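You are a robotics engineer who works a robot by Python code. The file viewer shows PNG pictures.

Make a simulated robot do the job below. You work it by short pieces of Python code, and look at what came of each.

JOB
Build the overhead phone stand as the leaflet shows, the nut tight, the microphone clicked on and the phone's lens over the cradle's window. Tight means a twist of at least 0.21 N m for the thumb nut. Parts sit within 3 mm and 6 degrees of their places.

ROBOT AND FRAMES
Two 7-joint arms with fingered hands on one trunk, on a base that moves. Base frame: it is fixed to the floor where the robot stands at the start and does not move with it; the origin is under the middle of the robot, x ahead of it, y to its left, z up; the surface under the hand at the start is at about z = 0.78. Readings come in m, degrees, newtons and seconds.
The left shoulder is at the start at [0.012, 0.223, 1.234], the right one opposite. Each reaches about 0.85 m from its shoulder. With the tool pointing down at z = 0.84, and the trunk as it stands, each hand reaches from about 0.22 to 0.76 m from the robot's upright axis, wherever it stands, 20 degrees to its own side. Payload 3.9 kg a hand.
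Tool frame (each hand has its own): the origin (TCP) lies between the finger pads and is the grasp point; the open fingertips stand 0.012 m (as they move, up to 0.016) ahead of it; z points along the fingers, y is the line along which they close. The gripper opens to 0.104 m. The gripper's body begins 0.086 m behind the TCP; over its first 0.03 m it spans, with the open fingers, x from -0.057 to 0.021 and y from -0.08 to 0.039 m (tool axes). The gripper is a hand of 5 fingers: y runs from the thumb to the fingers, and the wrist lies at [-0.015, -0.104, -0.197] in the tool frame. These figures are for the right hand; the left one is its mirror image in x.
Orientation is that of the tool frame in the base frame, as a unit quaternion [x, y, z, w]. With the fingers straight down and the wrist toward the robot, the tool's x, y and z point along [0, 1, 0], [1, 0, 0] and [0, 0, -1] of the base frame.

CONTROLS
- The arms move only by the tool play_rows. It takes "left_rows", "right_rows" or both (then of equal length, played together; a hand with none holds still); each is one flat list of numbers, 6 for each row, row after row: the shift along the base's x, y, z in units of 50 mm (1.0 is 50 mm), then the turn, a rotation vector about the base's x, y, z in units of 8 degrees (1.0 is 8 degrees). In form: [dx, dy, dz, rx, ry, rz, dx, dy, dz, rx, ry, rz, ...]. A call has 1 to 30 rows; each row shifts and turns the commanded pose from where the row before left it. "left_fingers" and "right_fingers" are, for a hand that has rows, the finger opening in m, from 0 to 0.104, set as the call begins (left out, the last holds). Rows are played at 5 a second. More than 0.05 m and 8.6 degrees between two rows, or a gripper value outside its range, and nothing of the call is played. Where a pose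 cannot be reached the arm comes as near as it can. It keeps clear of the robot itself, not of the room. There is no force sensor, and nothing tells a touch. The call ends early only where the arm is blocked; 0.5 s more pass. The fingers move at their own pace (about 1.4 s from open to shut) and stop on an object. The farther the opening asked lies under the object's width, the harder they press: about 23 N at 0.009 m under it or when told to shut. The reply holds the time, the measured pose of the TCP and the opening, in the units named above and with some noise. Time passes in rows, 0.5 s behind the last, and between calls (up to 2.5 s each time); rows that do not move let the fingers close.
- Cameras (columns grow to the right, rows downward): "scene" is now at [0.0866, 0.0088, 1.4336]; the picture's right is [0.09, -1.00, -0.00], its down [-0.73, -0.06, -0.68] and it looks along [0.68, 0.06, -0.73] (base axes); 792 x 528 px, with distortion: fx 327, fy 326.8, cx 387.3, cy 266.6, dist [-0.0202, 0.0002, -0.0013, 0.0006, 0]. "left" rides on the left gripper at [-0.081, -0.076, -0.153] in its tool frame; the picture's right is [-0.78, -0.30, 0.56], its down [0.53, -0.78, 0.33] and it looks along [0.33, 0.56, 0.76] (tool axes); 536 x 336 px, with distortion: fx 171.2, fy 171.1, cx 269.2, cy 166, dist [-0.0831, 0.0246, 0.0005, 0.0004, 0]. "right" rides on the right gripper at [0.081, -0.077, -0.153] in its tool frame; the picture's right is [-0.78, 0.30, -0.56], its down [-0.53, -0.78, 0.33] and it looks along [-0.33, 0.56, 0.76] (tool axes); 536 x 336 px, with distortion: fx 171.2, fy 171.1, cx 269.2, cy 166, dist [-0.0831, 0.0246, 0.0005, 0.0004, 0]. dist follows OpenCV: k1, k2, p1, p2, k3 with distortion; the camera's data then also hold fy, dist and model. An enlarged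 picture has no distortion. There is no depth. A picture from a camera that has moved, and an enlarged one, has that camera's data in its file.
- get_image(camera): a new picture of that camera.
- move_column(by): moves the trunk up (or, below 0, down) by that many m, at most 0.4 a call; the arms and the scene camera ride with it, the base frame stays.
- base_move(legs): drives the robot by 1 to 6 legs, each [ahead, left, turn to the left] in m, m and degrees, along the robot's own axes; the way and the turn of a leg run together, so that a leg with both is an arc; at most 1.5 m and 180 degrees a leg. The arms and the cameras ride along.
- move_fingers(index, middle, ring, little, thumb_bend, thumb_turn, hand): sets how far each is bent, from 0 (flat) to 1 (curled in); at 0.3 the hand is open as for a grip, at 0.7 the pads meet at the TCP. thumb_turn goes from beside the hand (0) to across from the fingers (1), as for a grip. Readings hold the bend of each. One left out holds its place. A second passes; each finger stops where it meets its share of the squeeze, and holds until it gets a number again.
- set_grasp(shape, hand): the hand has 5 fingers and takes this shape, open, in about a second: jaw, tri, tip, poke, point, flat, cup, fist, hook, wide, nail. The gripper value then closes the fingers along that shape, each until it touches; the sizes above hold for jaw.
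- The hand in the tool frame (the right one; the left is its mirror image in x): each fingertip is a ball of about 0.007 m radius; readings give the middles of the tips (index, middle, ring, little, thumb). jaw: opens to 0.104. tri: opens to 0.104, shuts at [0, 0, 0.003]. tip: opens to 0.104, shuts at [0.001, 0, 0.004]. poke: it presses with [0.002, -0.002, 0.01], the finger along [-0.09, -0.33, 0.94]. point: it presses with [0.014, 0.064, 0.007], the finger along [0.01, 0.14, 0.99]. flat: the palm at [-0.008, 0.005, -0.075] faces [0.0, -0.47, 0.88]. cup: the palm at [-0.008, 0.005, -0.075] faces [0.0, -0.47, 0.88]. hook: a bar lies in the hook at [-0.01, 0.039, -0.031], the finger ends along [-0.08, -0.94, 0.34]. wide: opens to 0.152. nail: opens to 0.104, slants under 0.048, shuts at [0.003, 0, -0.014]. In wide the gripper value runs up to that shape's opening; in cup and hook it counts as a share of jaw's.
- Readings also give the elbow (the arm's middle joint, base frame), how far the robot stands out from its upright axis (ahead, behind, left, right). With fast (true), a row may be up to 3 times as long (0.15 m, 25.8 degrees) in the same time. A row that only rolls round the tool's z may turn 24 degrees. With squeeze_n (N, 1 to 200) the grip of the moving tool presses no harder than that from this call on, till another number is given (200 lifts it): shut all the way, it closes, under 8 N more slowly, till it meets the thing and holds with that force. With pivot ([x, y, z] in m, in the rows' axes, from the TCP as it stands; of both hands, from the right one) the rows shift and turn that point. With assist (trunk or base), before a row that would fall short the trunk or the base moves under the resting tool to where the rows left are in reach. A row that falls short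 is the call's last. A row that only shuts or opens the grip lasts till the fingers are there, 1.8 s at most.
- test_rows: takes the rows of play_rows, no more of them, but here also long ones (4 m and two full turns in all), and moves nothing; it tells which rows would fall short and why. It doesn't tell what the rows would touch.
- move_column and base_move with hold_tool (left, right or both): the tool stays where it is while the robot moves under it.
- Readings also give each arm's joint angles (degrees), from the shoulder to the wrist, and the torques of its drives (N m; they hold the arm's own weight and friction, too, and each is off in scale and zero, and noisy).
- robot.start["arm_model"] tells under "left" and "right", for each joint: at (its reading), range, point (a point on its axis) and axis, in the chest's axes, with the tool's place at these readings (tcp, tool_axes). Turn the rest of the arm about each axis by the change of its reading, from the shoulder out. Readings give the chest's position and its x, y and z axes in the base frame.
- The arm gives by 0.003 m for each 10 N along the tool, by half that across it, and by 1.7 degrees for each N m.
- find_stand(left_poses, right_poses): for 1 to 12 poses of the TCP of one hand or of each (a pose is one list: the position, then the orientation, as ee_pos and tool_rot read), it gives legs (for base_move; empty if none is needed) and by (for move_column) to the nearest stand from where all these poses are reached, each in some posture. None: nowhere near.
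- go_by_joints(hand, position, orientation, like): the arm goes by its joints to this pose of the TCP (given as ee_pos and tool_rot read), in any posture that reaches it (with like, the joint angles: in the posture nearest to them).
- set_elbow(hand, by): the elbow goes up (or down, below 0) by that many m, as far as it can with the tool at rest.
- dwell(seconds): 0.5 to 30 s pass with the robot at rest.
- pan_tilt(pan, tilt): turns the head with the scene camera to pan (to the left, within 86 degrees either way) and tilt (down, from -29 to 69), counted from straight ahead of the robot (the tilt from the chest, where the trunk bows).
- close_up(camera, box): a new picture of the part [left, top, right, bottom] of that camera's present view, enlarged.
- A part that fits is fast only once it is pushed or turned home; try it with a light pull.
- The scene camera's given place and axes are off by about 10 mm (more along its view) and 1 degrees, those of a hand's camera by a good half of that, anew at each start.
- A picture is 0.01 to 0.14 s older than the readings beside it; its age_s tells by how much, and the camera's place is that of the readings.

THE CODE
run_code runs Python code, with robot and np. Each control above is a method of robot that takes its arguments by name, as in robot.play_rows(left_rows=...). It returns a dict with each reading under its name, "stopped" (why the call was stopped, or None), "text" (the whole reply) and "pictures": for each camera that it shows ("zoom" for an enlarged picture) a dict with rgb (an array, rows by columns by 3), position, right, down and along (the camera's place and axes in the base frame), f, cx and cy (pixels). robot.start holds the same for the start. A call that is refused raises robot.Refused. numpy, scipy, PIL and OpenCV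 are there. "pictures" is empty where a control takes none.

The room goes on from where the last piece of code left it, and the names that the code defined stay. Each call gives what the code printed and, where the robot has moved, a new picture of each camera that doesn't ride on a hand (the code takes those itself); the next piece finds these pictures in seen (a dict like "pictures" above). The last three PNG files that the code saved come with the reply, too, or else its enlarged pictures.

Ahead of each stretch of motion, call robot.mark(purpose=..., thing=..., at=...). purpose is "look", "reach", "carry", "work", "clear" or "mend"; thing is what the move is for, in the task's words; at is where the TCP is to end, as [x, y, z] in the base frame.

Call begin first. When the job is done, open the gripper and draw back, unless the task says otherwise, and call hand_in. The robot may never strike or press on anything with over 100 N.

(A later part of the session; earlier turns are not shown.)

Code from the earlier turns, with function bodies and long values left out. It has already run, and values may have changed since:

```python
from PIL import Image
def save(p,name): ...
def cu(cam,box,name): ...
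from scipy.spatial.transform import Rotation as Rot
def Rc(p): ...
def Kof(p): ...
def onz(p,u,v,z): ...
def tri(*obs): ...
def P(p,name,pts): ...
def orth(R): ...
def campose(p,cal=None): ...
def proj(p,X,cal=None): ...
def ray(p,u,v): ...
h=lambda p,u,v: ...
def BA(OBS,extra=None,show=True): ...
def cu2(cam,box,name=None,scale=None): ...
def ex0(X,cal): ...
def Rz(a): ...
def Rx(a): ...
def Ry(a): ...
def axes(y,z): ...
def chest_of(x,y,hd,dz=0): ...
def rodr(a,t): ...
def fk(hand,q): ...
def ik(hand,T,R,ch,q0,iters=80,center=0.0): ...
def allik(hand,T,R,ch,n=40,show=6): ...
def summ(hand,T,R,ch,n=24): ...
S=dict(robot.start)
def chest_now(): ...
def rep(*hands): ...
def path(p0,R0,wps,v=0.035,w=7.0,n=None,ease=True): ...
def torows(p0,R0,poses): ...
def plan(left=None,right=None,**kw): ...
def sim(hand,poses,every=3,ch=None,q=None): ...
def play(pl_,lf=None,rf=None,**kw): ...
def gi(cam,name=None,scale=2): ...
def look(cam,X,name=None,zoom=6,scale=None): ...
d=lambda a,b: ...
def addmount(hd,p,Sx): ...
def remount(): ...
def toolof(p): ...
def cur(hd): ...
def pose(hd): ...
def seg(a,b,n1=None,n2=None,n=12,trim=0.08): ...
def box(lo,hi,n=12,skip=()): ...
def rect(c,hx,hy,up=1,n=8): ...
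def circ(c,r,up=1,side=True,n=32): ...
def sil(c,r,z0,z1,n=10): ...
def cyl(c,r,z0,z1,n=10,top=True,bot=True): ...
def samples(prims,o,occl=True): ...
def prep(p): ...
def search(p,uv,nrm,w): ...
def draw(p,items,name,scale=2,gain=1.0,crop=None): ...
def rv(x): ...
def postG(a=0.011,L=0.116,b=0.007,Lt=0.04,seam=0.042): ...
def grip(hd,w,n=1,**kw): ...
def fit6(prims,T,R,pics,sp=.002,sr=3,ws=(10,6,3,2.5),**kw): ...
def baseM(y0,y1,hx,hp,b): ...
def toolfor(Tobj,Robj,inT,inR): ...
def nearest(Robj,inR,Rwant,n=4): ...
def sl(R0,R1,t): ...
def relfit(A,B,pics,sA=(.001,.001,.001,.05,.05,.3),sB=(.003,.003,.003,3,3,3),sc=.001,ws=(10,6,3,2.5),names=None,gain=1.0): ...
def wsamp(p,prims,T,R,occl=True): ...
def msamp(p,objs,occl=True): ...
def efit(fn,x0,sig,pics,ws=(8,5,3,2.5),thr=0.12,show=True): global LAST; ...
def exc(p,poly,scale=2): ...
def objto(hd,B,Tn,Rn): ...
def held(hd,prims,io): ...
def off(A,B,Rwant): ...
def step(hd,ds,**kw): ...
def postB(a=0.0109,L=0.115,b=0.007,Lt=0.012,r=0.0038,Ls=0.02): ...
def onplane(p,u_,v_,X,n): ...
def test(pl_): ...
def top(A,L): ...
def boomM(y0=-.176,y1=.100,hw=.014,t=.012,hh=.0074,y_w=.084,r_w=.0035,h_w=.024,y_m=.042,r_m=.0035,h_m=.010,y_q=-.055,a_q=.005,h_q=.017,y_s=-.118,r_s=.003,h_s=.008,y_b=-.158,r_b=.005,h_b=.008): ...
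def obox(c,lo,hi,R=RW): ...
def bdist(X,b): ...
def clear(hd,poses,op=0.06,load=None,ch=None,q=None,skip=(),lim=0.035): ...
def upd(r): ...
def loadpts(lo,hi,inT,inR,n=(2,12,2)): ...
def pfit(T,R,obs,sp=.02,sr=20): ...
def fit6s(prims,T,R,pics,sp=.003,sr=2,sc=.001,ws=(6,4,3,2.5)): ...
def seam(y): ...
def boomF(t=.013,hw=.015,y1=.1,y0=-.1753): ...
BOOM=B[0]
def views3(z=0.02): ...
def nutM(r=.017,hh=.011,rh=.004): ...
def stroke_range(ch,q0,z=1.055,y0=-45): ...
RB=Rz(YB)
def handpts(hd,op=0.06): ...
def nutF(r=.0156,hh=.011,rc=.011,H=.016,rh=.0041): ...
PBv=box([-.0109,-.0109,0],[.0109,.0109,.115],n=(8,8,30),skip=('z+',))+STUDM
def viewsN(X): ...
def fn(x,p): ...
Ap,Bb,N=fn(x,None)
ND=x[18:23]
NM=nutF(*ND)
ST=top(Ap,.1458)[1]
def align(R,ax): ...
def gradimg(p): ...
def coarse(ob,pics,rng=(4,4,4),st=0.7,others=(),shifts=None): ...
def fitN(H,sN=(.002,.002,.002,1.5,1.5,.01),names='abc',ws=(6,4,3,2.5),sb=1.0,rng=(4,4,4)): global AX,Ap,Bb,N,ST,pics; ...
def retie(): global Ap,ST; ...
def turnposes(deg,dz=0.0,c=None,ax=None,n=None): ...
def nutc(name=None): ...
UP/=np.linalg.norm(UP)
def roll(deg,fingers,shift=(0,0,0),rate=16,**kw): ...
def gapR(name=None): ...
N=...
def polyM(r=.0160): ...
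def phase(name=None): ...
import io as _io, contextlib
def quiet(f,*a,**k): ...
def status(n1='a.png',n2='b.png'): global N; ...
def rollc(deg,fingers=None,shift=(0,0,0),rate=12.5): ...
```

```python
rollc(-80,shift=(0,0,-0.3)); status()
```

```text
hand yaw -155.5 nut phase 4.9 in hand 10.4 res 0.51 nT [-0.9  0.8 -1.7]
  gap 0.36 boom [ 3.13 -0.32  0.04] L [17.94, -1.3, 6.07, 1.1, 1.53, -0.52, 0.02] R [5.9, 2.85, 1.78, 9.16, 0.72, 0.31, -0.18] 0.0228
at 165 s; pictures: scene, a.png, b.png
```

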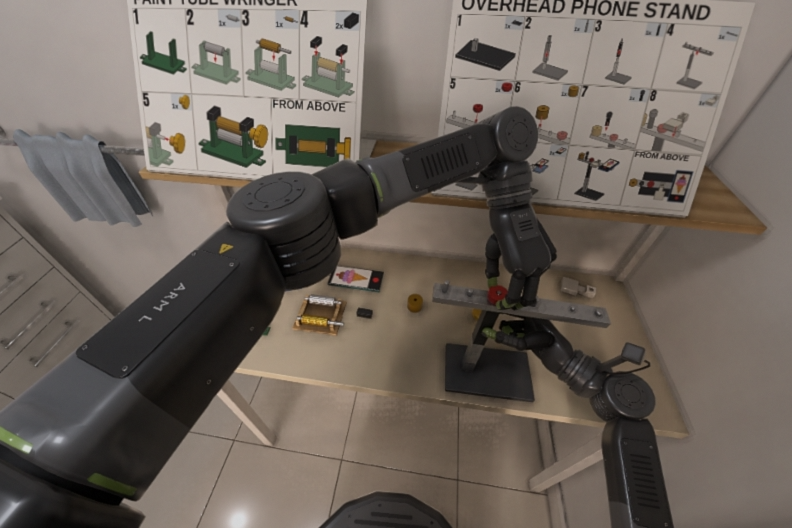

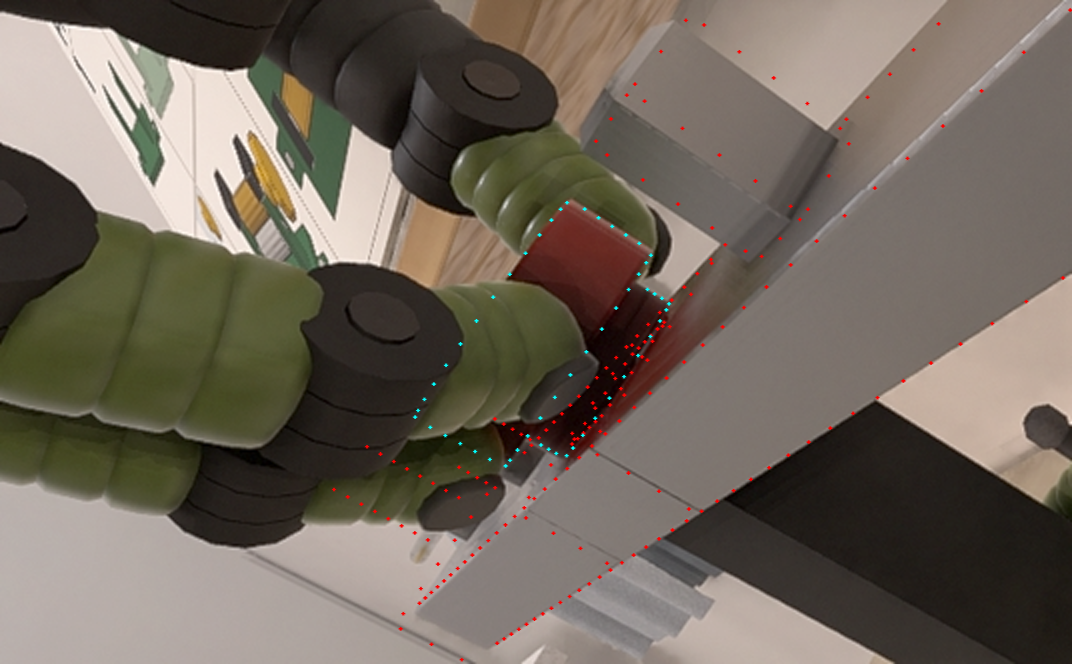

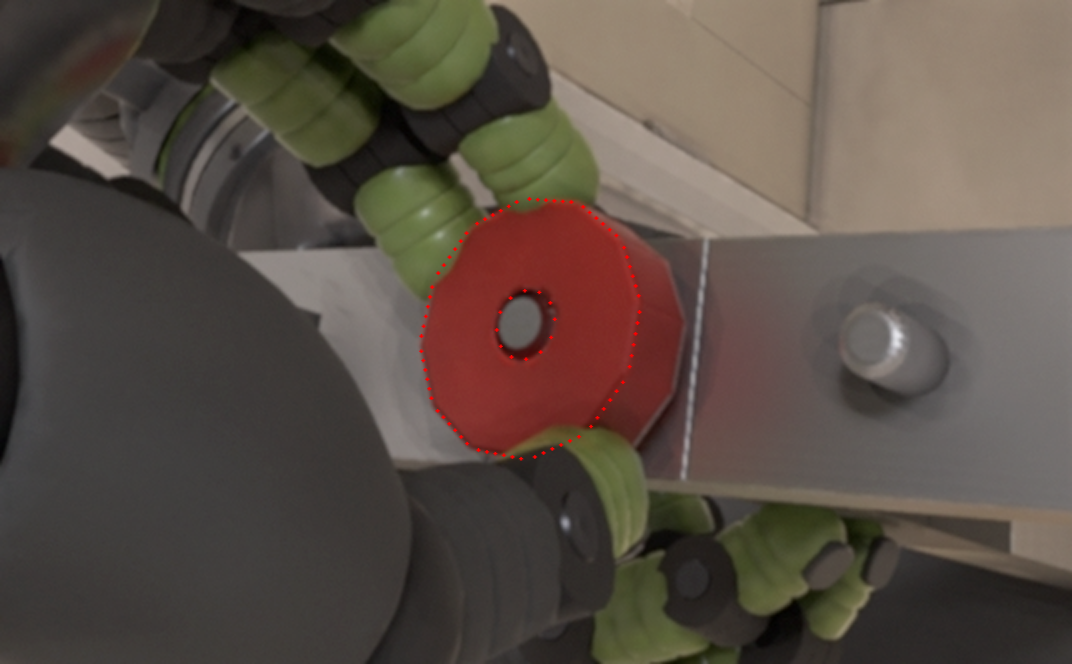

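```python
roll(160,0.041)
e=fitN((NM,N[1],N[2]),rng=(1.4,1.4,1.4),sb=2,ws=(14,10,6,4,3,2.5),names=''); quiet(phase)
roll(-55,0.0,rate=11); status()
```

```text
coarse [ 0.  -0.7 -0.7]
[('right', 273, 0.43), ('left', 228, 0.59), ('scene', 359, 0.3)] mean shift [-0.8  0.7  0.2]
stud top [0.5868 0.055  1.0564] axis [-0.0125 -0.0159  0.9998] | nut bottom - stud top [  0.16   0.14 -16.96] nut axis [-0.016  -0.0141  0.9998] | boom rot [ 2.34 -0.32 -0.85] gap 0.49
  hand yaw 4.4 nut phase 5.0 in hand 0.6 res 0.41 nT [-0.3  1.4 -0.8]
  hand yaw -50.2 nut phase 9.8 in hand 30.0 res 0.47 nT [-0.6  0.5 -1.5]
  gap 0.38 boom [ 2.03 -0.33 -1.35] L [16.12, -1.01, 7.95, 0.45, -0.35, 0.73, -0.04] R [5.62, 3.31, 1.9, 9.71, 0.93, -0.05, -0.21] 0.0219
at 173 s; pictures: scene, a.png, b.png
```

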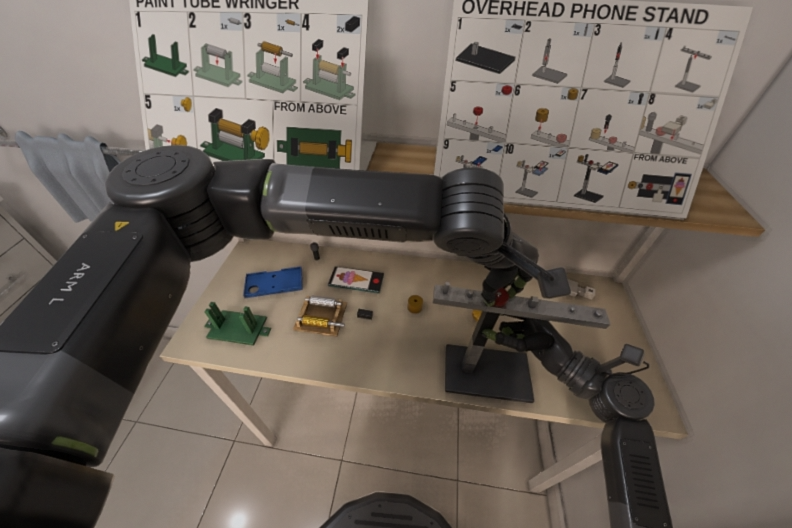

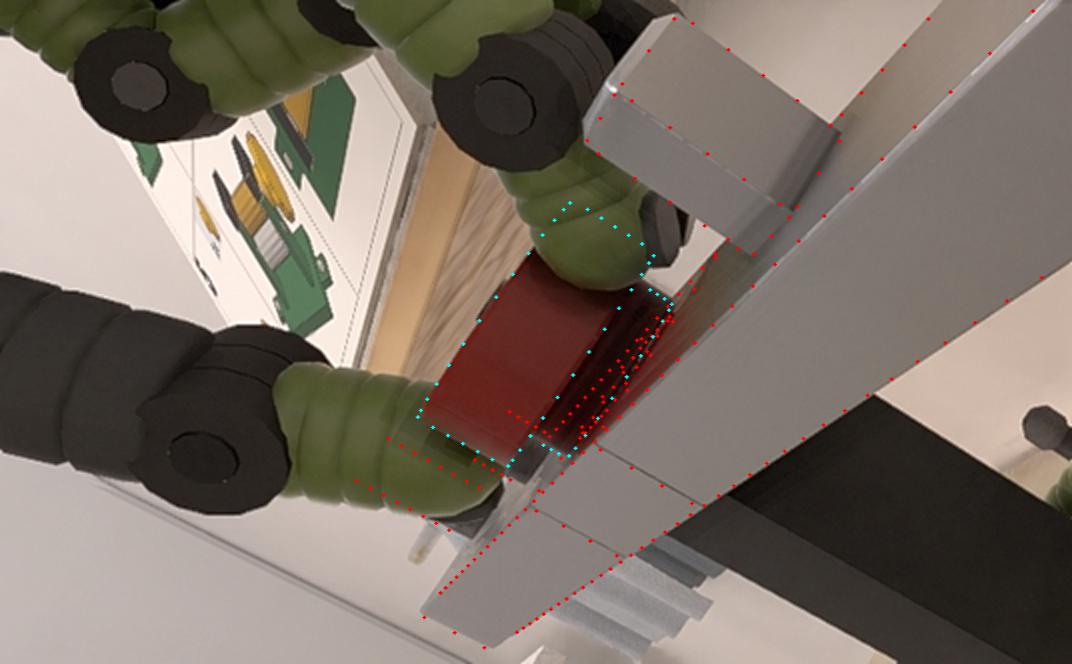

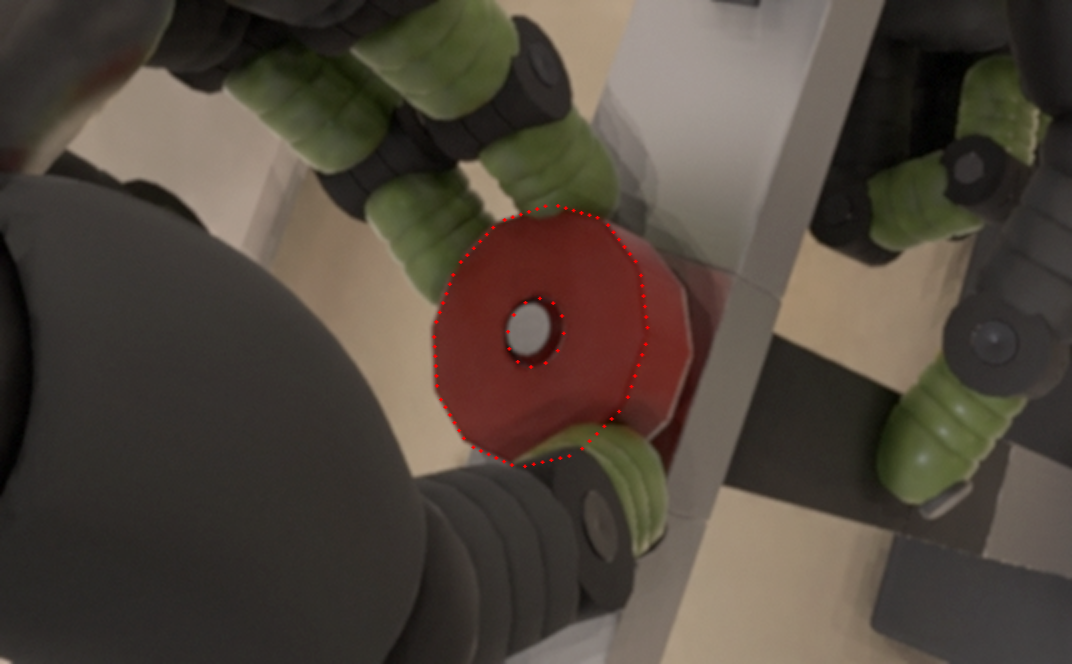

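```python
def status(n1='a.png',n2='b.png'):
    global N,Bb
    g,br,Tn=quiet(gapR,n1); N=(NM,np.r_[N[1][:2],Tn[2]],N[2]); Bb=(BOOM,Bb[1],rv(br)@RB); quiet(phase,n2); print('  gap %.2f'%g,'boom',br,'L',S['left_joint torques'],'R',S['right_joint torques'],S['left_opening'])
status(None,None)
rollc(-50); status()
```

```text
hand yaw -50.2 nut phase 10.0 in hand 0.1 res 0.48 nT [-0.6  0.6 -1.4]
  gap 0.37 boom [ 2.06 -0.33 -1.28] L [16.12, -1.01, 7.95, 0.45, -0.35, 0.73, -0.04] R [5.62, 3.31, 1.9, 9.71, 0.93, -0.05, -0.21] 0.0219
  hand yaw -100.4 nut phase 20.0 in hand 0.4 res 0.48 nT [-0.2  0.6 -1.4]
  gap 0.37 boom [ 1.43 -0.34 -1.41] L [16.27, -1.95, 7.75, 0.46, 0.86, 0.42, -0.04] R [6.16, 3.81, 1.85, 8.86, 0.82, 0.25, -0.22] 0.0221
at 174 s; pictures: scene, a.png, b.png
```

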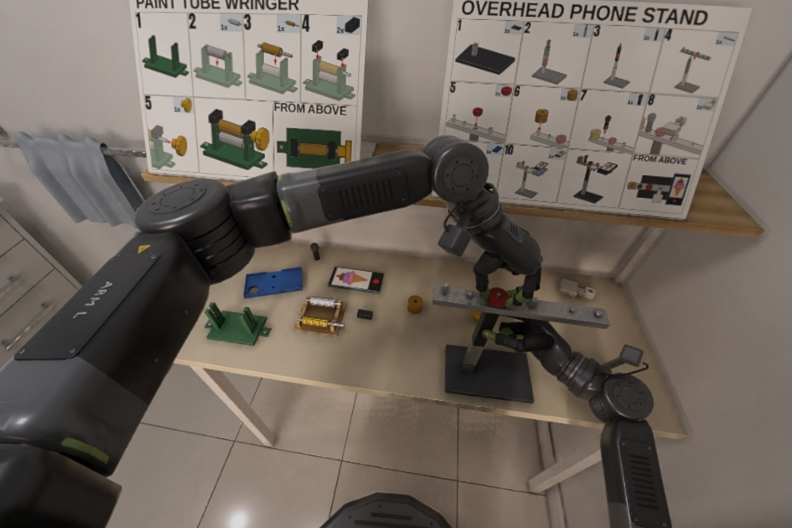

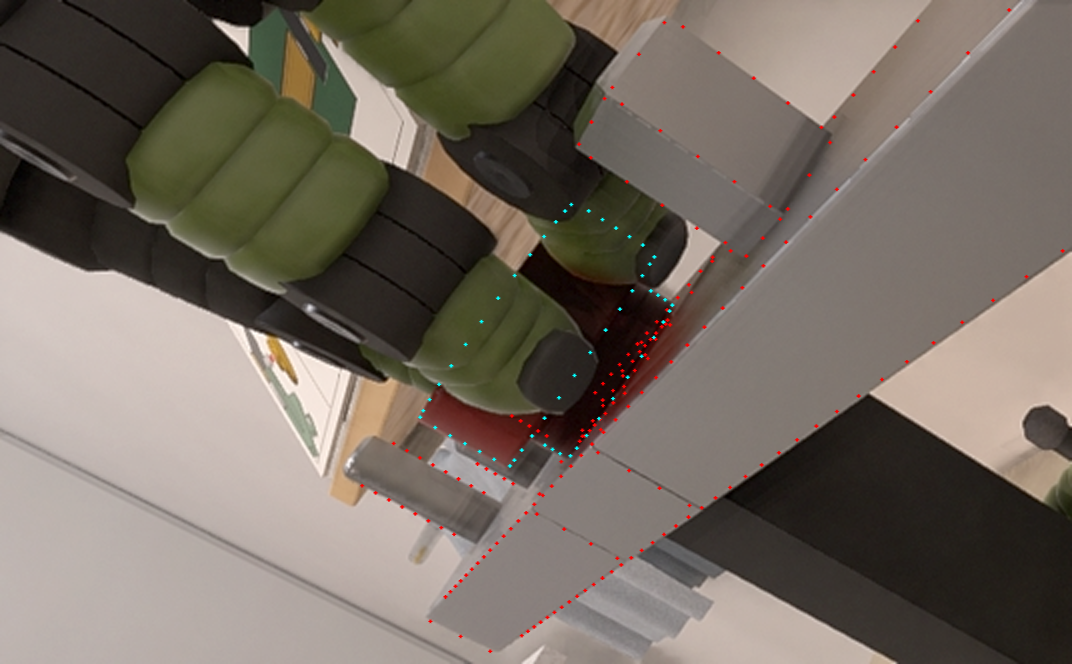

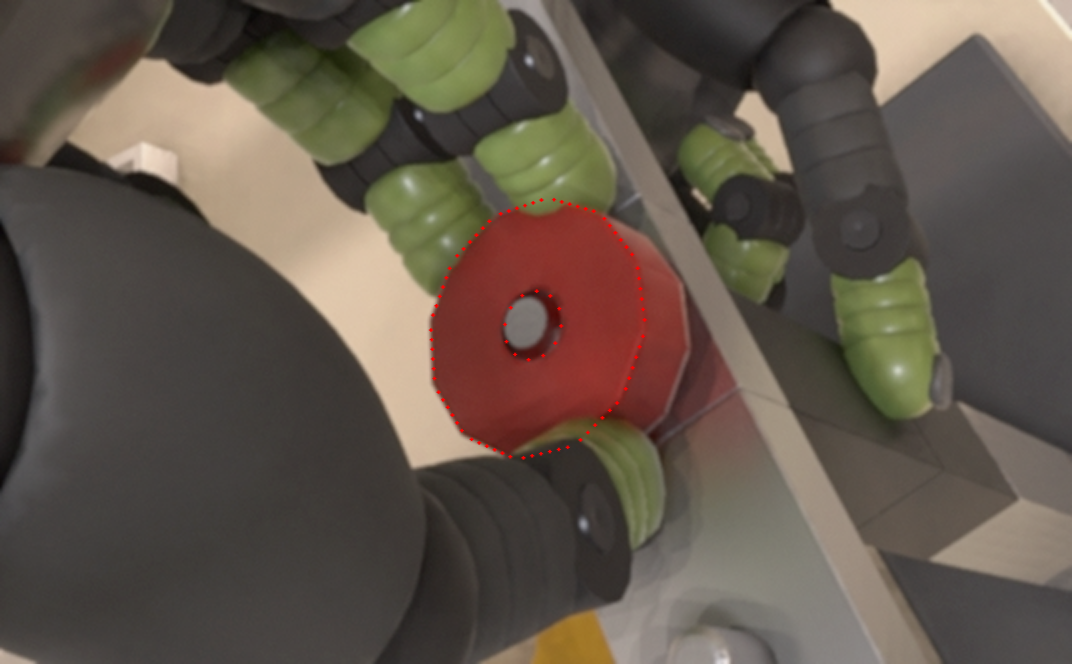

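```python
rollc(-55); status()
```

```text
hand yaw -155.4 nut phase 11.8 in hand 17.3 res 0.63 nT [ 0.   0.3 -1.3]
  gap 0.89 boom [ 1.05 -0.34 -1.41] L [17.72, -2.23, 6.74, 0.39, 1.73, -0.55, -0.05] R [5.68, 3.82, 1.69, 8.3, 0.48, 0.19, -0.26] 0.0221
at 176 s; pictures: scene, a.png, b.png
```

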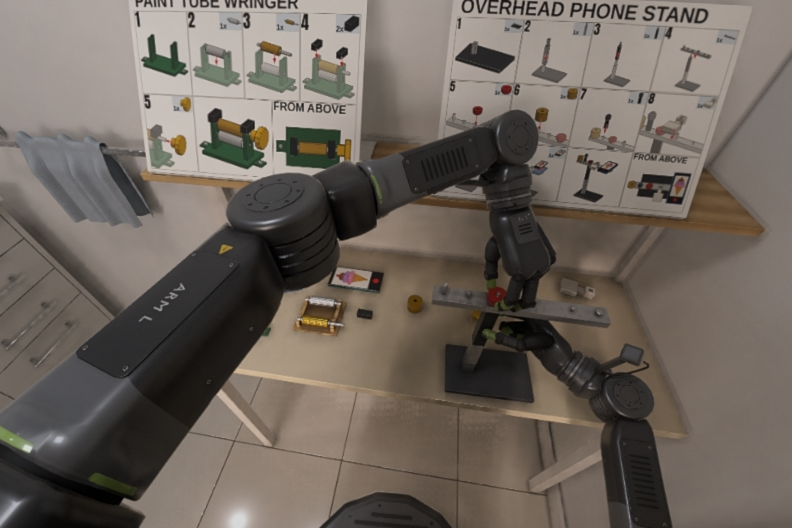

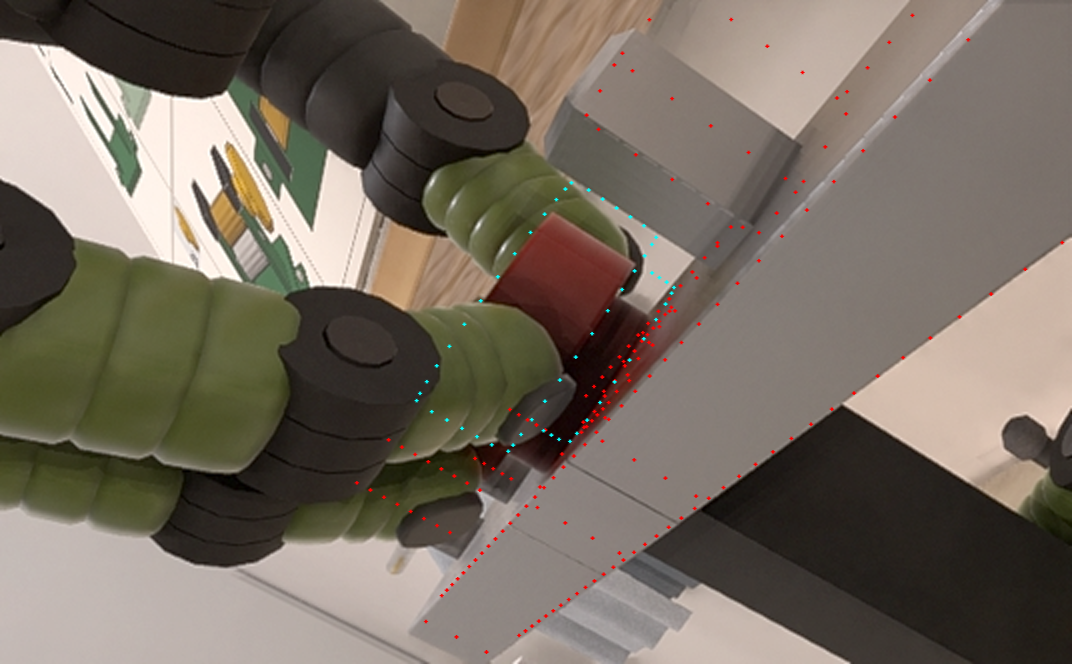

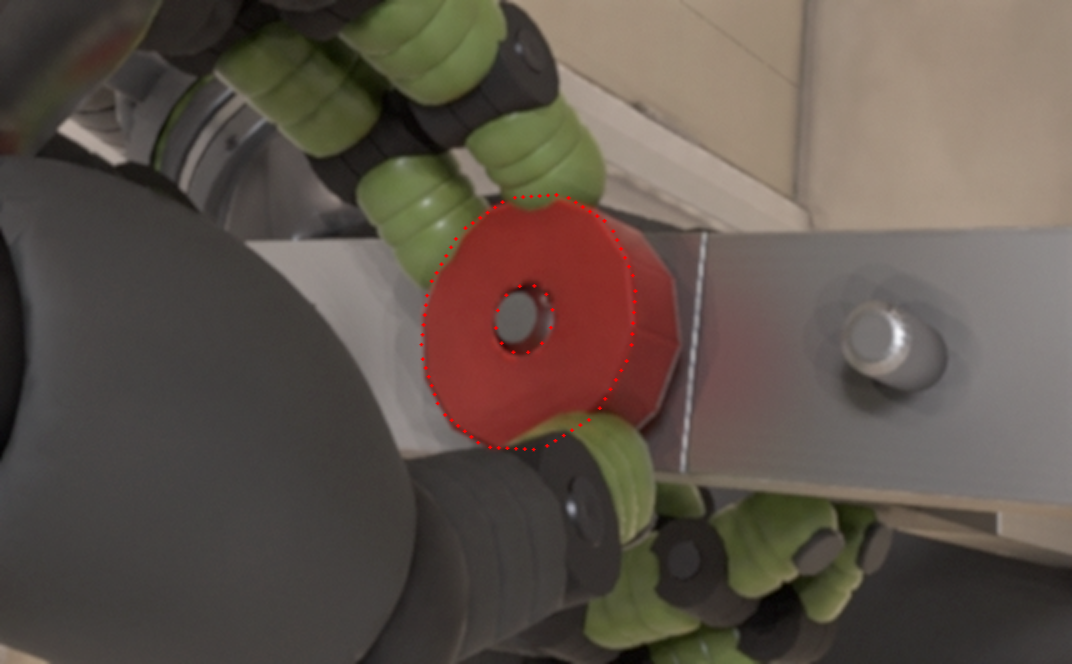

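```python
def prism(r=.0160,hh=.011):
    a=np.radians(np.arange(13)*30); q=np.c_[r*np.cos(a),r*np.sin(a),0*a]; up=np.array([0,0,1.]); out=[]
    for i in range(12):
        nn=(q[i]+q[i+1]); nn/=np.linalg.norm(nn)
        out+=[seg(q[i],q[i+1],up,up,8,0.06),seg(q[i]-up*hh,q[i+1]-up*hh,nn,nn,8,0.06)]
    return out
def phase(name=None):
    c_,nT,p=nutc(); gx,gy=gradimg(p); Th,Rh=toolof(p); yaw=np.degrees(np.arctan2(Rh[1,1],Rh[0,1])); res=[]
    for a0 in np.arange(0,30,5):
        x=efit(lambda x,p:(prism(x[3],x[4]),c_+[x[0],x[1],0],N[2]@Rz(x[2]-np.degrees(np.arctan2(N[2][1,0],N[2][0,0])))),[0,0,a0,.0159,.0105],[.0007,.0007,3,.0002,.0004],[p],ws=(3,2.5),show=False,thr=0.2)
        res.append((LAST[0][2],x))
    print('  hand yaw cand',[(r_,round((x[2]-yaw)%30,1)) for r_,x in res]); x=min(res,key=lambda a:a[0])[1]
    if name:
        im=draw(p,[(prism(x[3],x[4]),c_+[x[0],x[1],0],N[2]@Rz(x[2]-np.degrees(np.arctan2(N[2][1,0],N[2][0,0]))))],None,scale=4,gain=1.2,crop=(190,80,360,250)); im2=draw(p,[],None,scale=4,gain=1.2,crop=(190,80,360,250))
        Image.fromarray(np.hstack([im,im2])).save(name)
    print('  hand yaw %.1f nut phase %.1f in hand %.1f'%(yaw,x[2]%30,(x[2]-yaw)%30),'nT',(nT*1000).round(1)); return x[2],yaw
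N=(NM,np.r_[N[1][:2],1.0555],N[2])
quiet(phase,'a.png'); rep('right')
```

```text
hand yaw cand [(0.72, np.float64(4.2)), (0.82, np.float64(10.3)), (0.87, np.float64(16.6)), (0.69, np.float64(23.2)), (0.56, np.float64(27.1)), (0.52, np.float64(28.9))]
  hand yaw -155.4 nut phase 23.4 in hand 28.9 nT [ 0.1  0.5 -1. ]
right [0.59   0.0537 0.9659] y [ 0.998 -0.061  0.001] z [0.061 0.998 0.   ] open 0.0134 q [-5.7, 12.7, 10.4, 104.5, 96.8, -56.7, 12.4] elb [0.1741, -0.0962, 0.9147]
t 175.6 stopped None base [0.1759, 0.2024, 0.1] out [0.571, 0.335, 0.287, 0.397]
at 176 s; pictures: a.png
```

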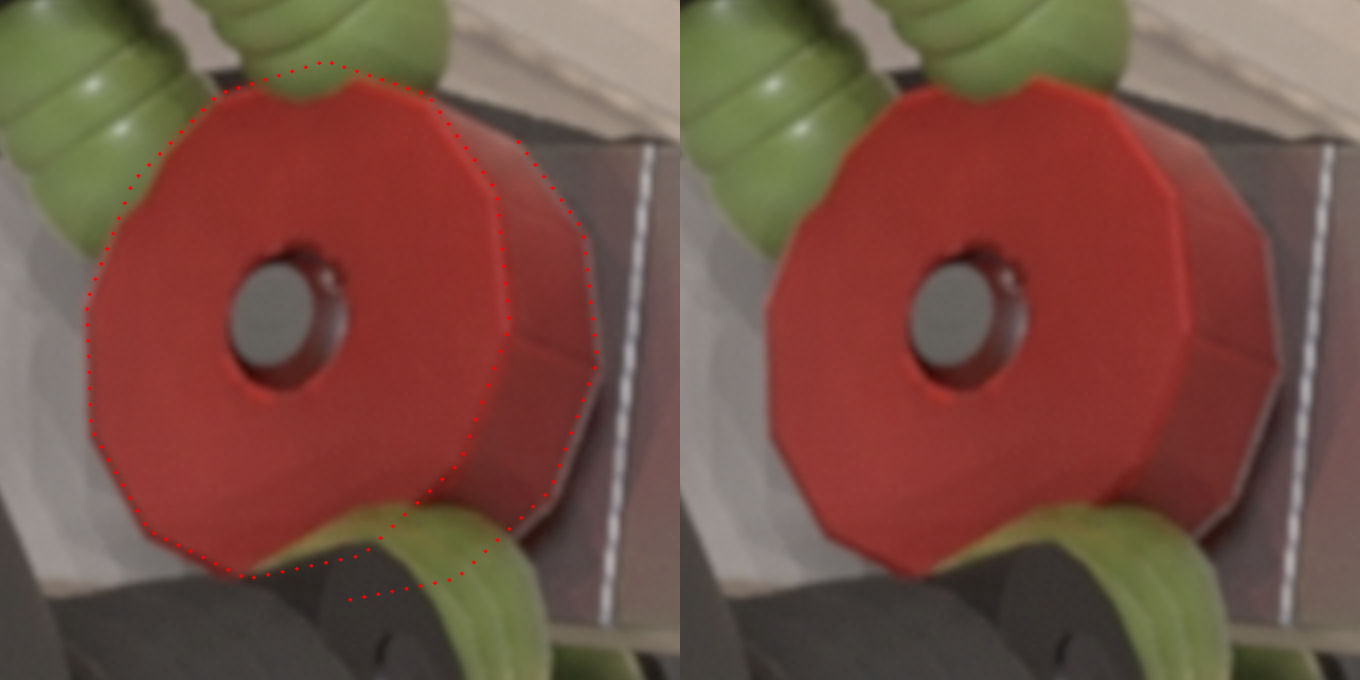

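```python
roll(160,0.041)
e=fitN((NM,N[1],N[2]),rng=(1.4,1.4,1.4),sb=2,ws=(10,6,4,3,2.5),names=''); quiet(phase)
roll(-24,0.0,rate=10); status()
```

```text
coarse [-0.7  0.  -0.7]
[('right', 247, 0.41), ('left', 235, 0.54), ('scene', 358, 0.3)] mean shift [-0.7  0.3 -0.4]
stud top [0.5866 0.0549 1.0566] axis [-0.0132 -0.0143  0.9998] | nut bottom - stud top [  0.25   0.13 -17.59] nut axis [-0.0162 -0.0126  0.9998] | boom rot [ 0.69 -0.17 -1.13] gap 0.25
  hand yaw cand [(0.27, np.float64(21.2)), (0.75, np.float64(27.6)), (0.95, np.float64(6.2)), (0.42, np.float64(15.7)), (0.21, np.float64(18.3)), (0.16, np.float64(19.4))]
  hand yaw 4.6 nut phase 24.0 in hand 19.4 nT [-0.7  0.1 -1.4]
  hand yaw cand [(0.27, np.float64(22.4)), (0.29, np.float64(23.7)), (0.43, np.float64(26.3)), (0.74, np.float64(3.0)), (0.97, np.float64(9.6)), (0.69, np.float64(17.7))]
  hand yaw -19.4 nut phase 2.9 in hand 22.4 nT [-1.  -0.5 -1.5]
  gap 0.41 boom [ 0.99 -0.17 -1.47] L [15.69, -0.23, 7.61, 0.26, -0.58, 0.42, -0.04] R [5.59, 3.52, 1.24, 9.22, 0.74, -0.24, -0.24] 0.024
at 182 s; pictures: scene, a.png, b.png
```

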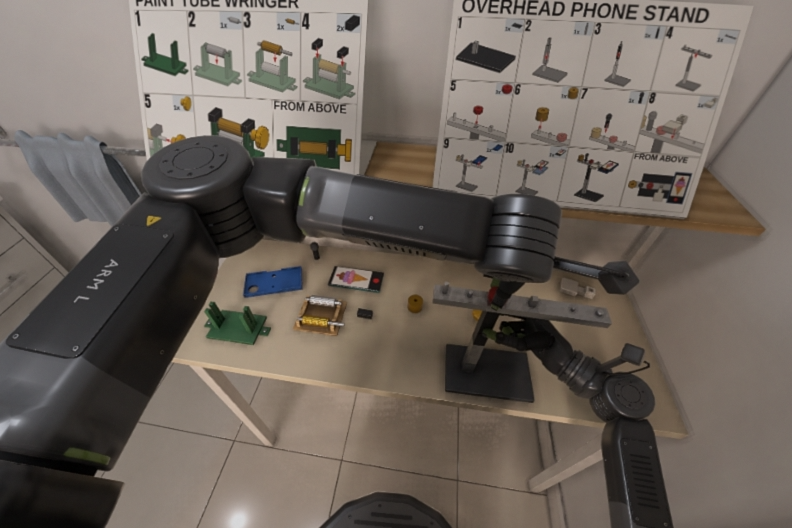

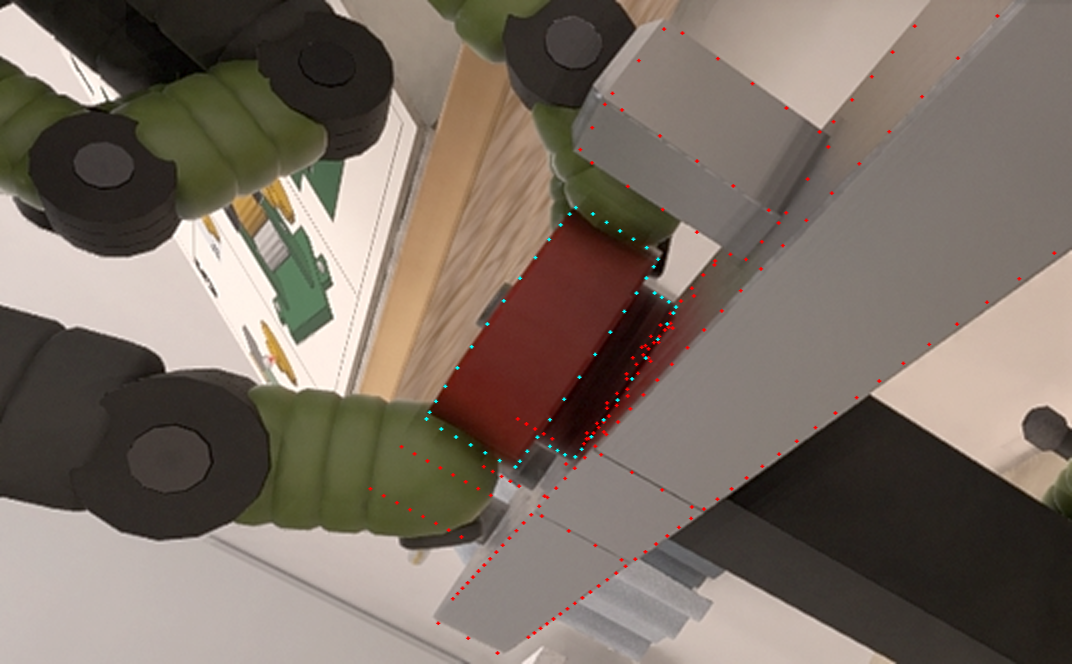

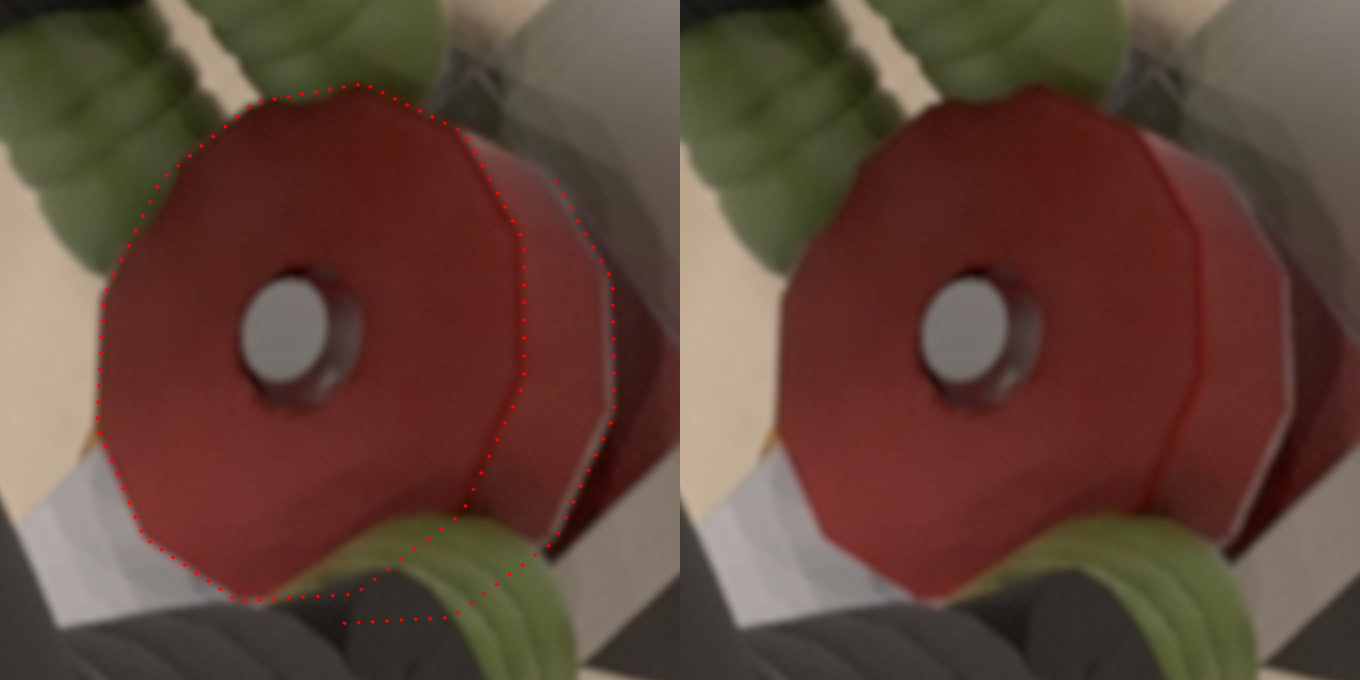

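```python
def ph():
    b=_io.StringIO()
    with contextlib.redirect_stdout(b): a,y=phase('b.png')
    return a,y
a0,y0=ph(); tot=0
for i in range(5):
    rollc(-20); a,y=ph(); slip=((a-y)-(a0-y0)+5)%30-5; a0,y0=a,y; tot+=slip
    g,br,Tn=quiet(gapR,'a.png')
    print('yaw %.1f slip %.1f total %.1f'%(y,slip,tot),'boom',br,'L',S['left_joint torques'][4:],'R',S['right_joint torques'][3:],S['left_opening'],S['right_opening'])
    if tot>5 or abs(br[2])>3: break
```

```text
yaw -39.4 slip 6.2 total 6.2 boom [ 0.87 -0.18 -1.9 ] L [-0.25, 0.75, -0.18] R [8.47, 0.72, -0.25, -0.29] 0.0222 0.0134
at 183 s; pictures: scene, b.png, a.png
```

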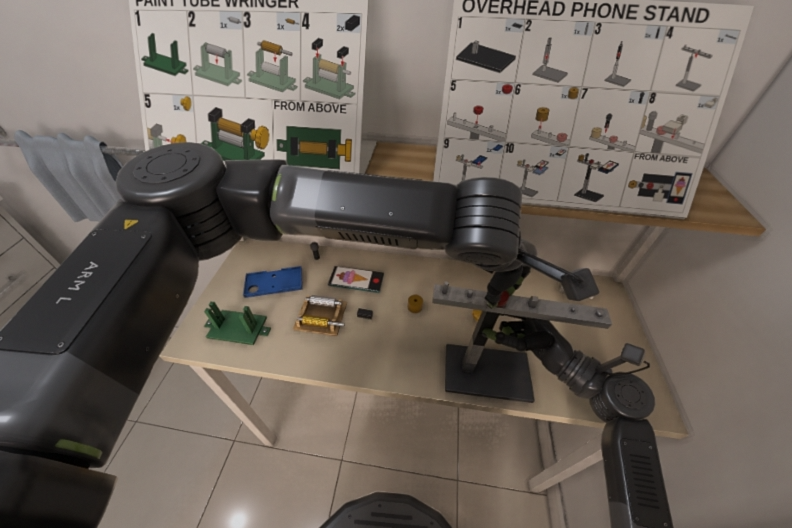

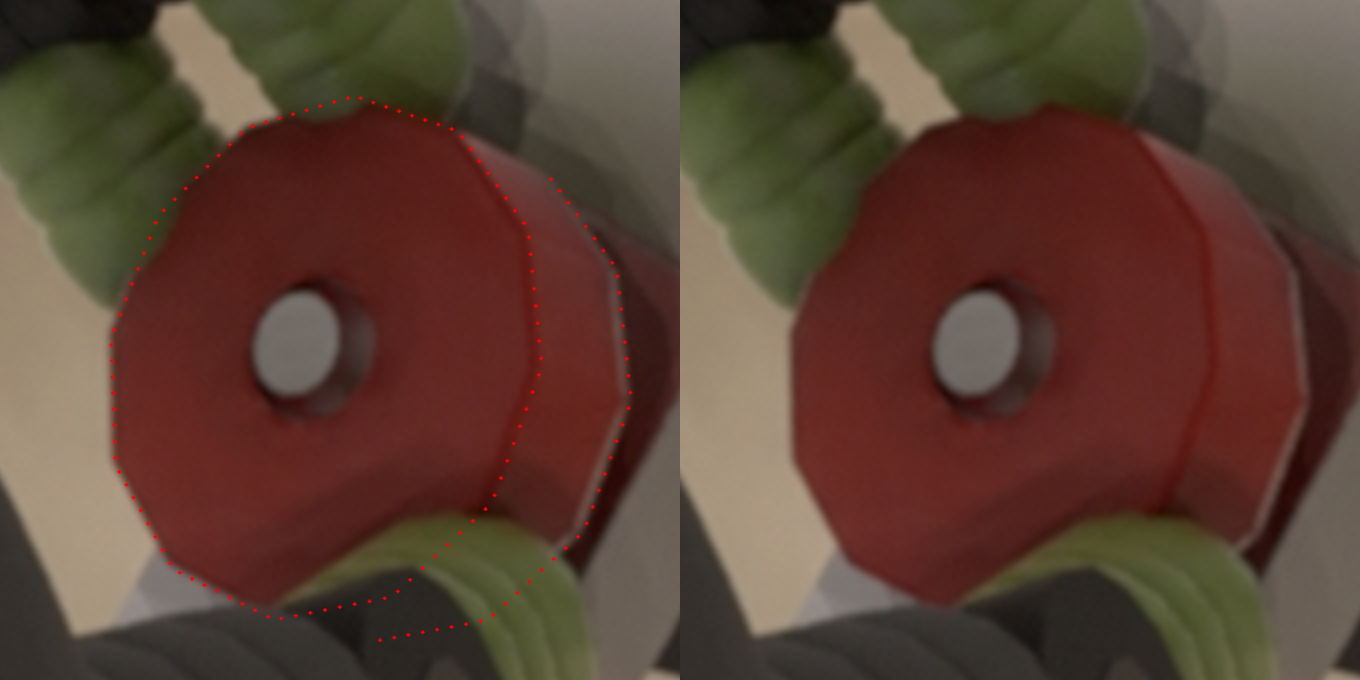

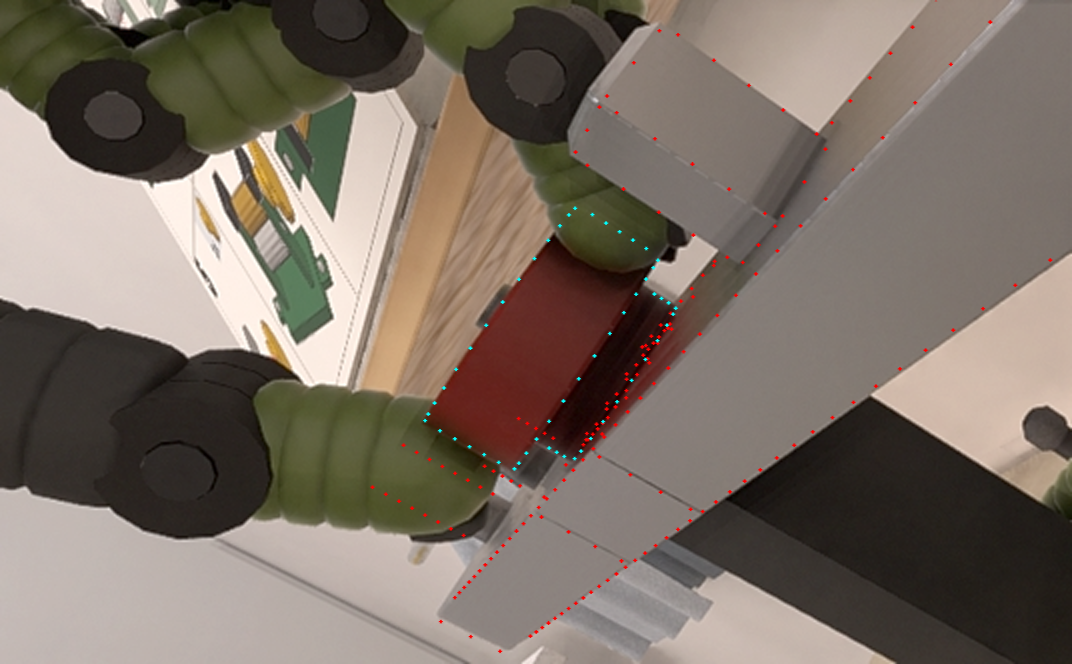

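```python
for i in range(2):
    rollc(-15); a,y=ph(); slip=((a-y)-(a0-y0)+5)%30-5; a0,y0=a,y; tot+=slip
    g,br,Tn=quiet(gapR,'a.png'); Bb=(BOOM,Bb[1],rv(br)@RB)
    print('yaw %.1f slip %.1f total %.1f'%(y,slip,tot),'boom',br,'L',S['left_joint torques'][4:],'R',S['right_joint torques'][3:],S['left_opening'],S['right_opening'],S['left_fingertips'])
    if abs(br[2])>3.5: break
```

```text
yaw -54.2 slip 1.8 total 8.0 boom [ 0.95 -0.17 -1.59] L [0.05, 1.03, -0.17] R [8.64, 0.64, -0.05, -0.27] 0.0209 0.0134 [[-0.0091, 0.0189, 0.0043], [0.0103, 0.0175, 0.0038], [0.025, -0.005, -0.0663], [0.0372, -0.0054, -0.0705], [-0.0019, -0.0194, 0.0019]]
yaw -69.1 slip 2.5 total 10.5 boom [ 0.82 -0.17 -1.74] L [0.68, 1.03, -0.18] R [8.67, 0.65, 0.0, -0.19] 0.0214 0.0135 [[-0.0091, 0.0189, 0.0043], [0.0103, 0.0175, 0.0038], [0.025, -0.005, -0.0663], [0.0372, -0.0054, -0.0705], [-0.0019, -0.0194, 0.0019]]
at 185 s; pictures: scene, b.png, a.png
```

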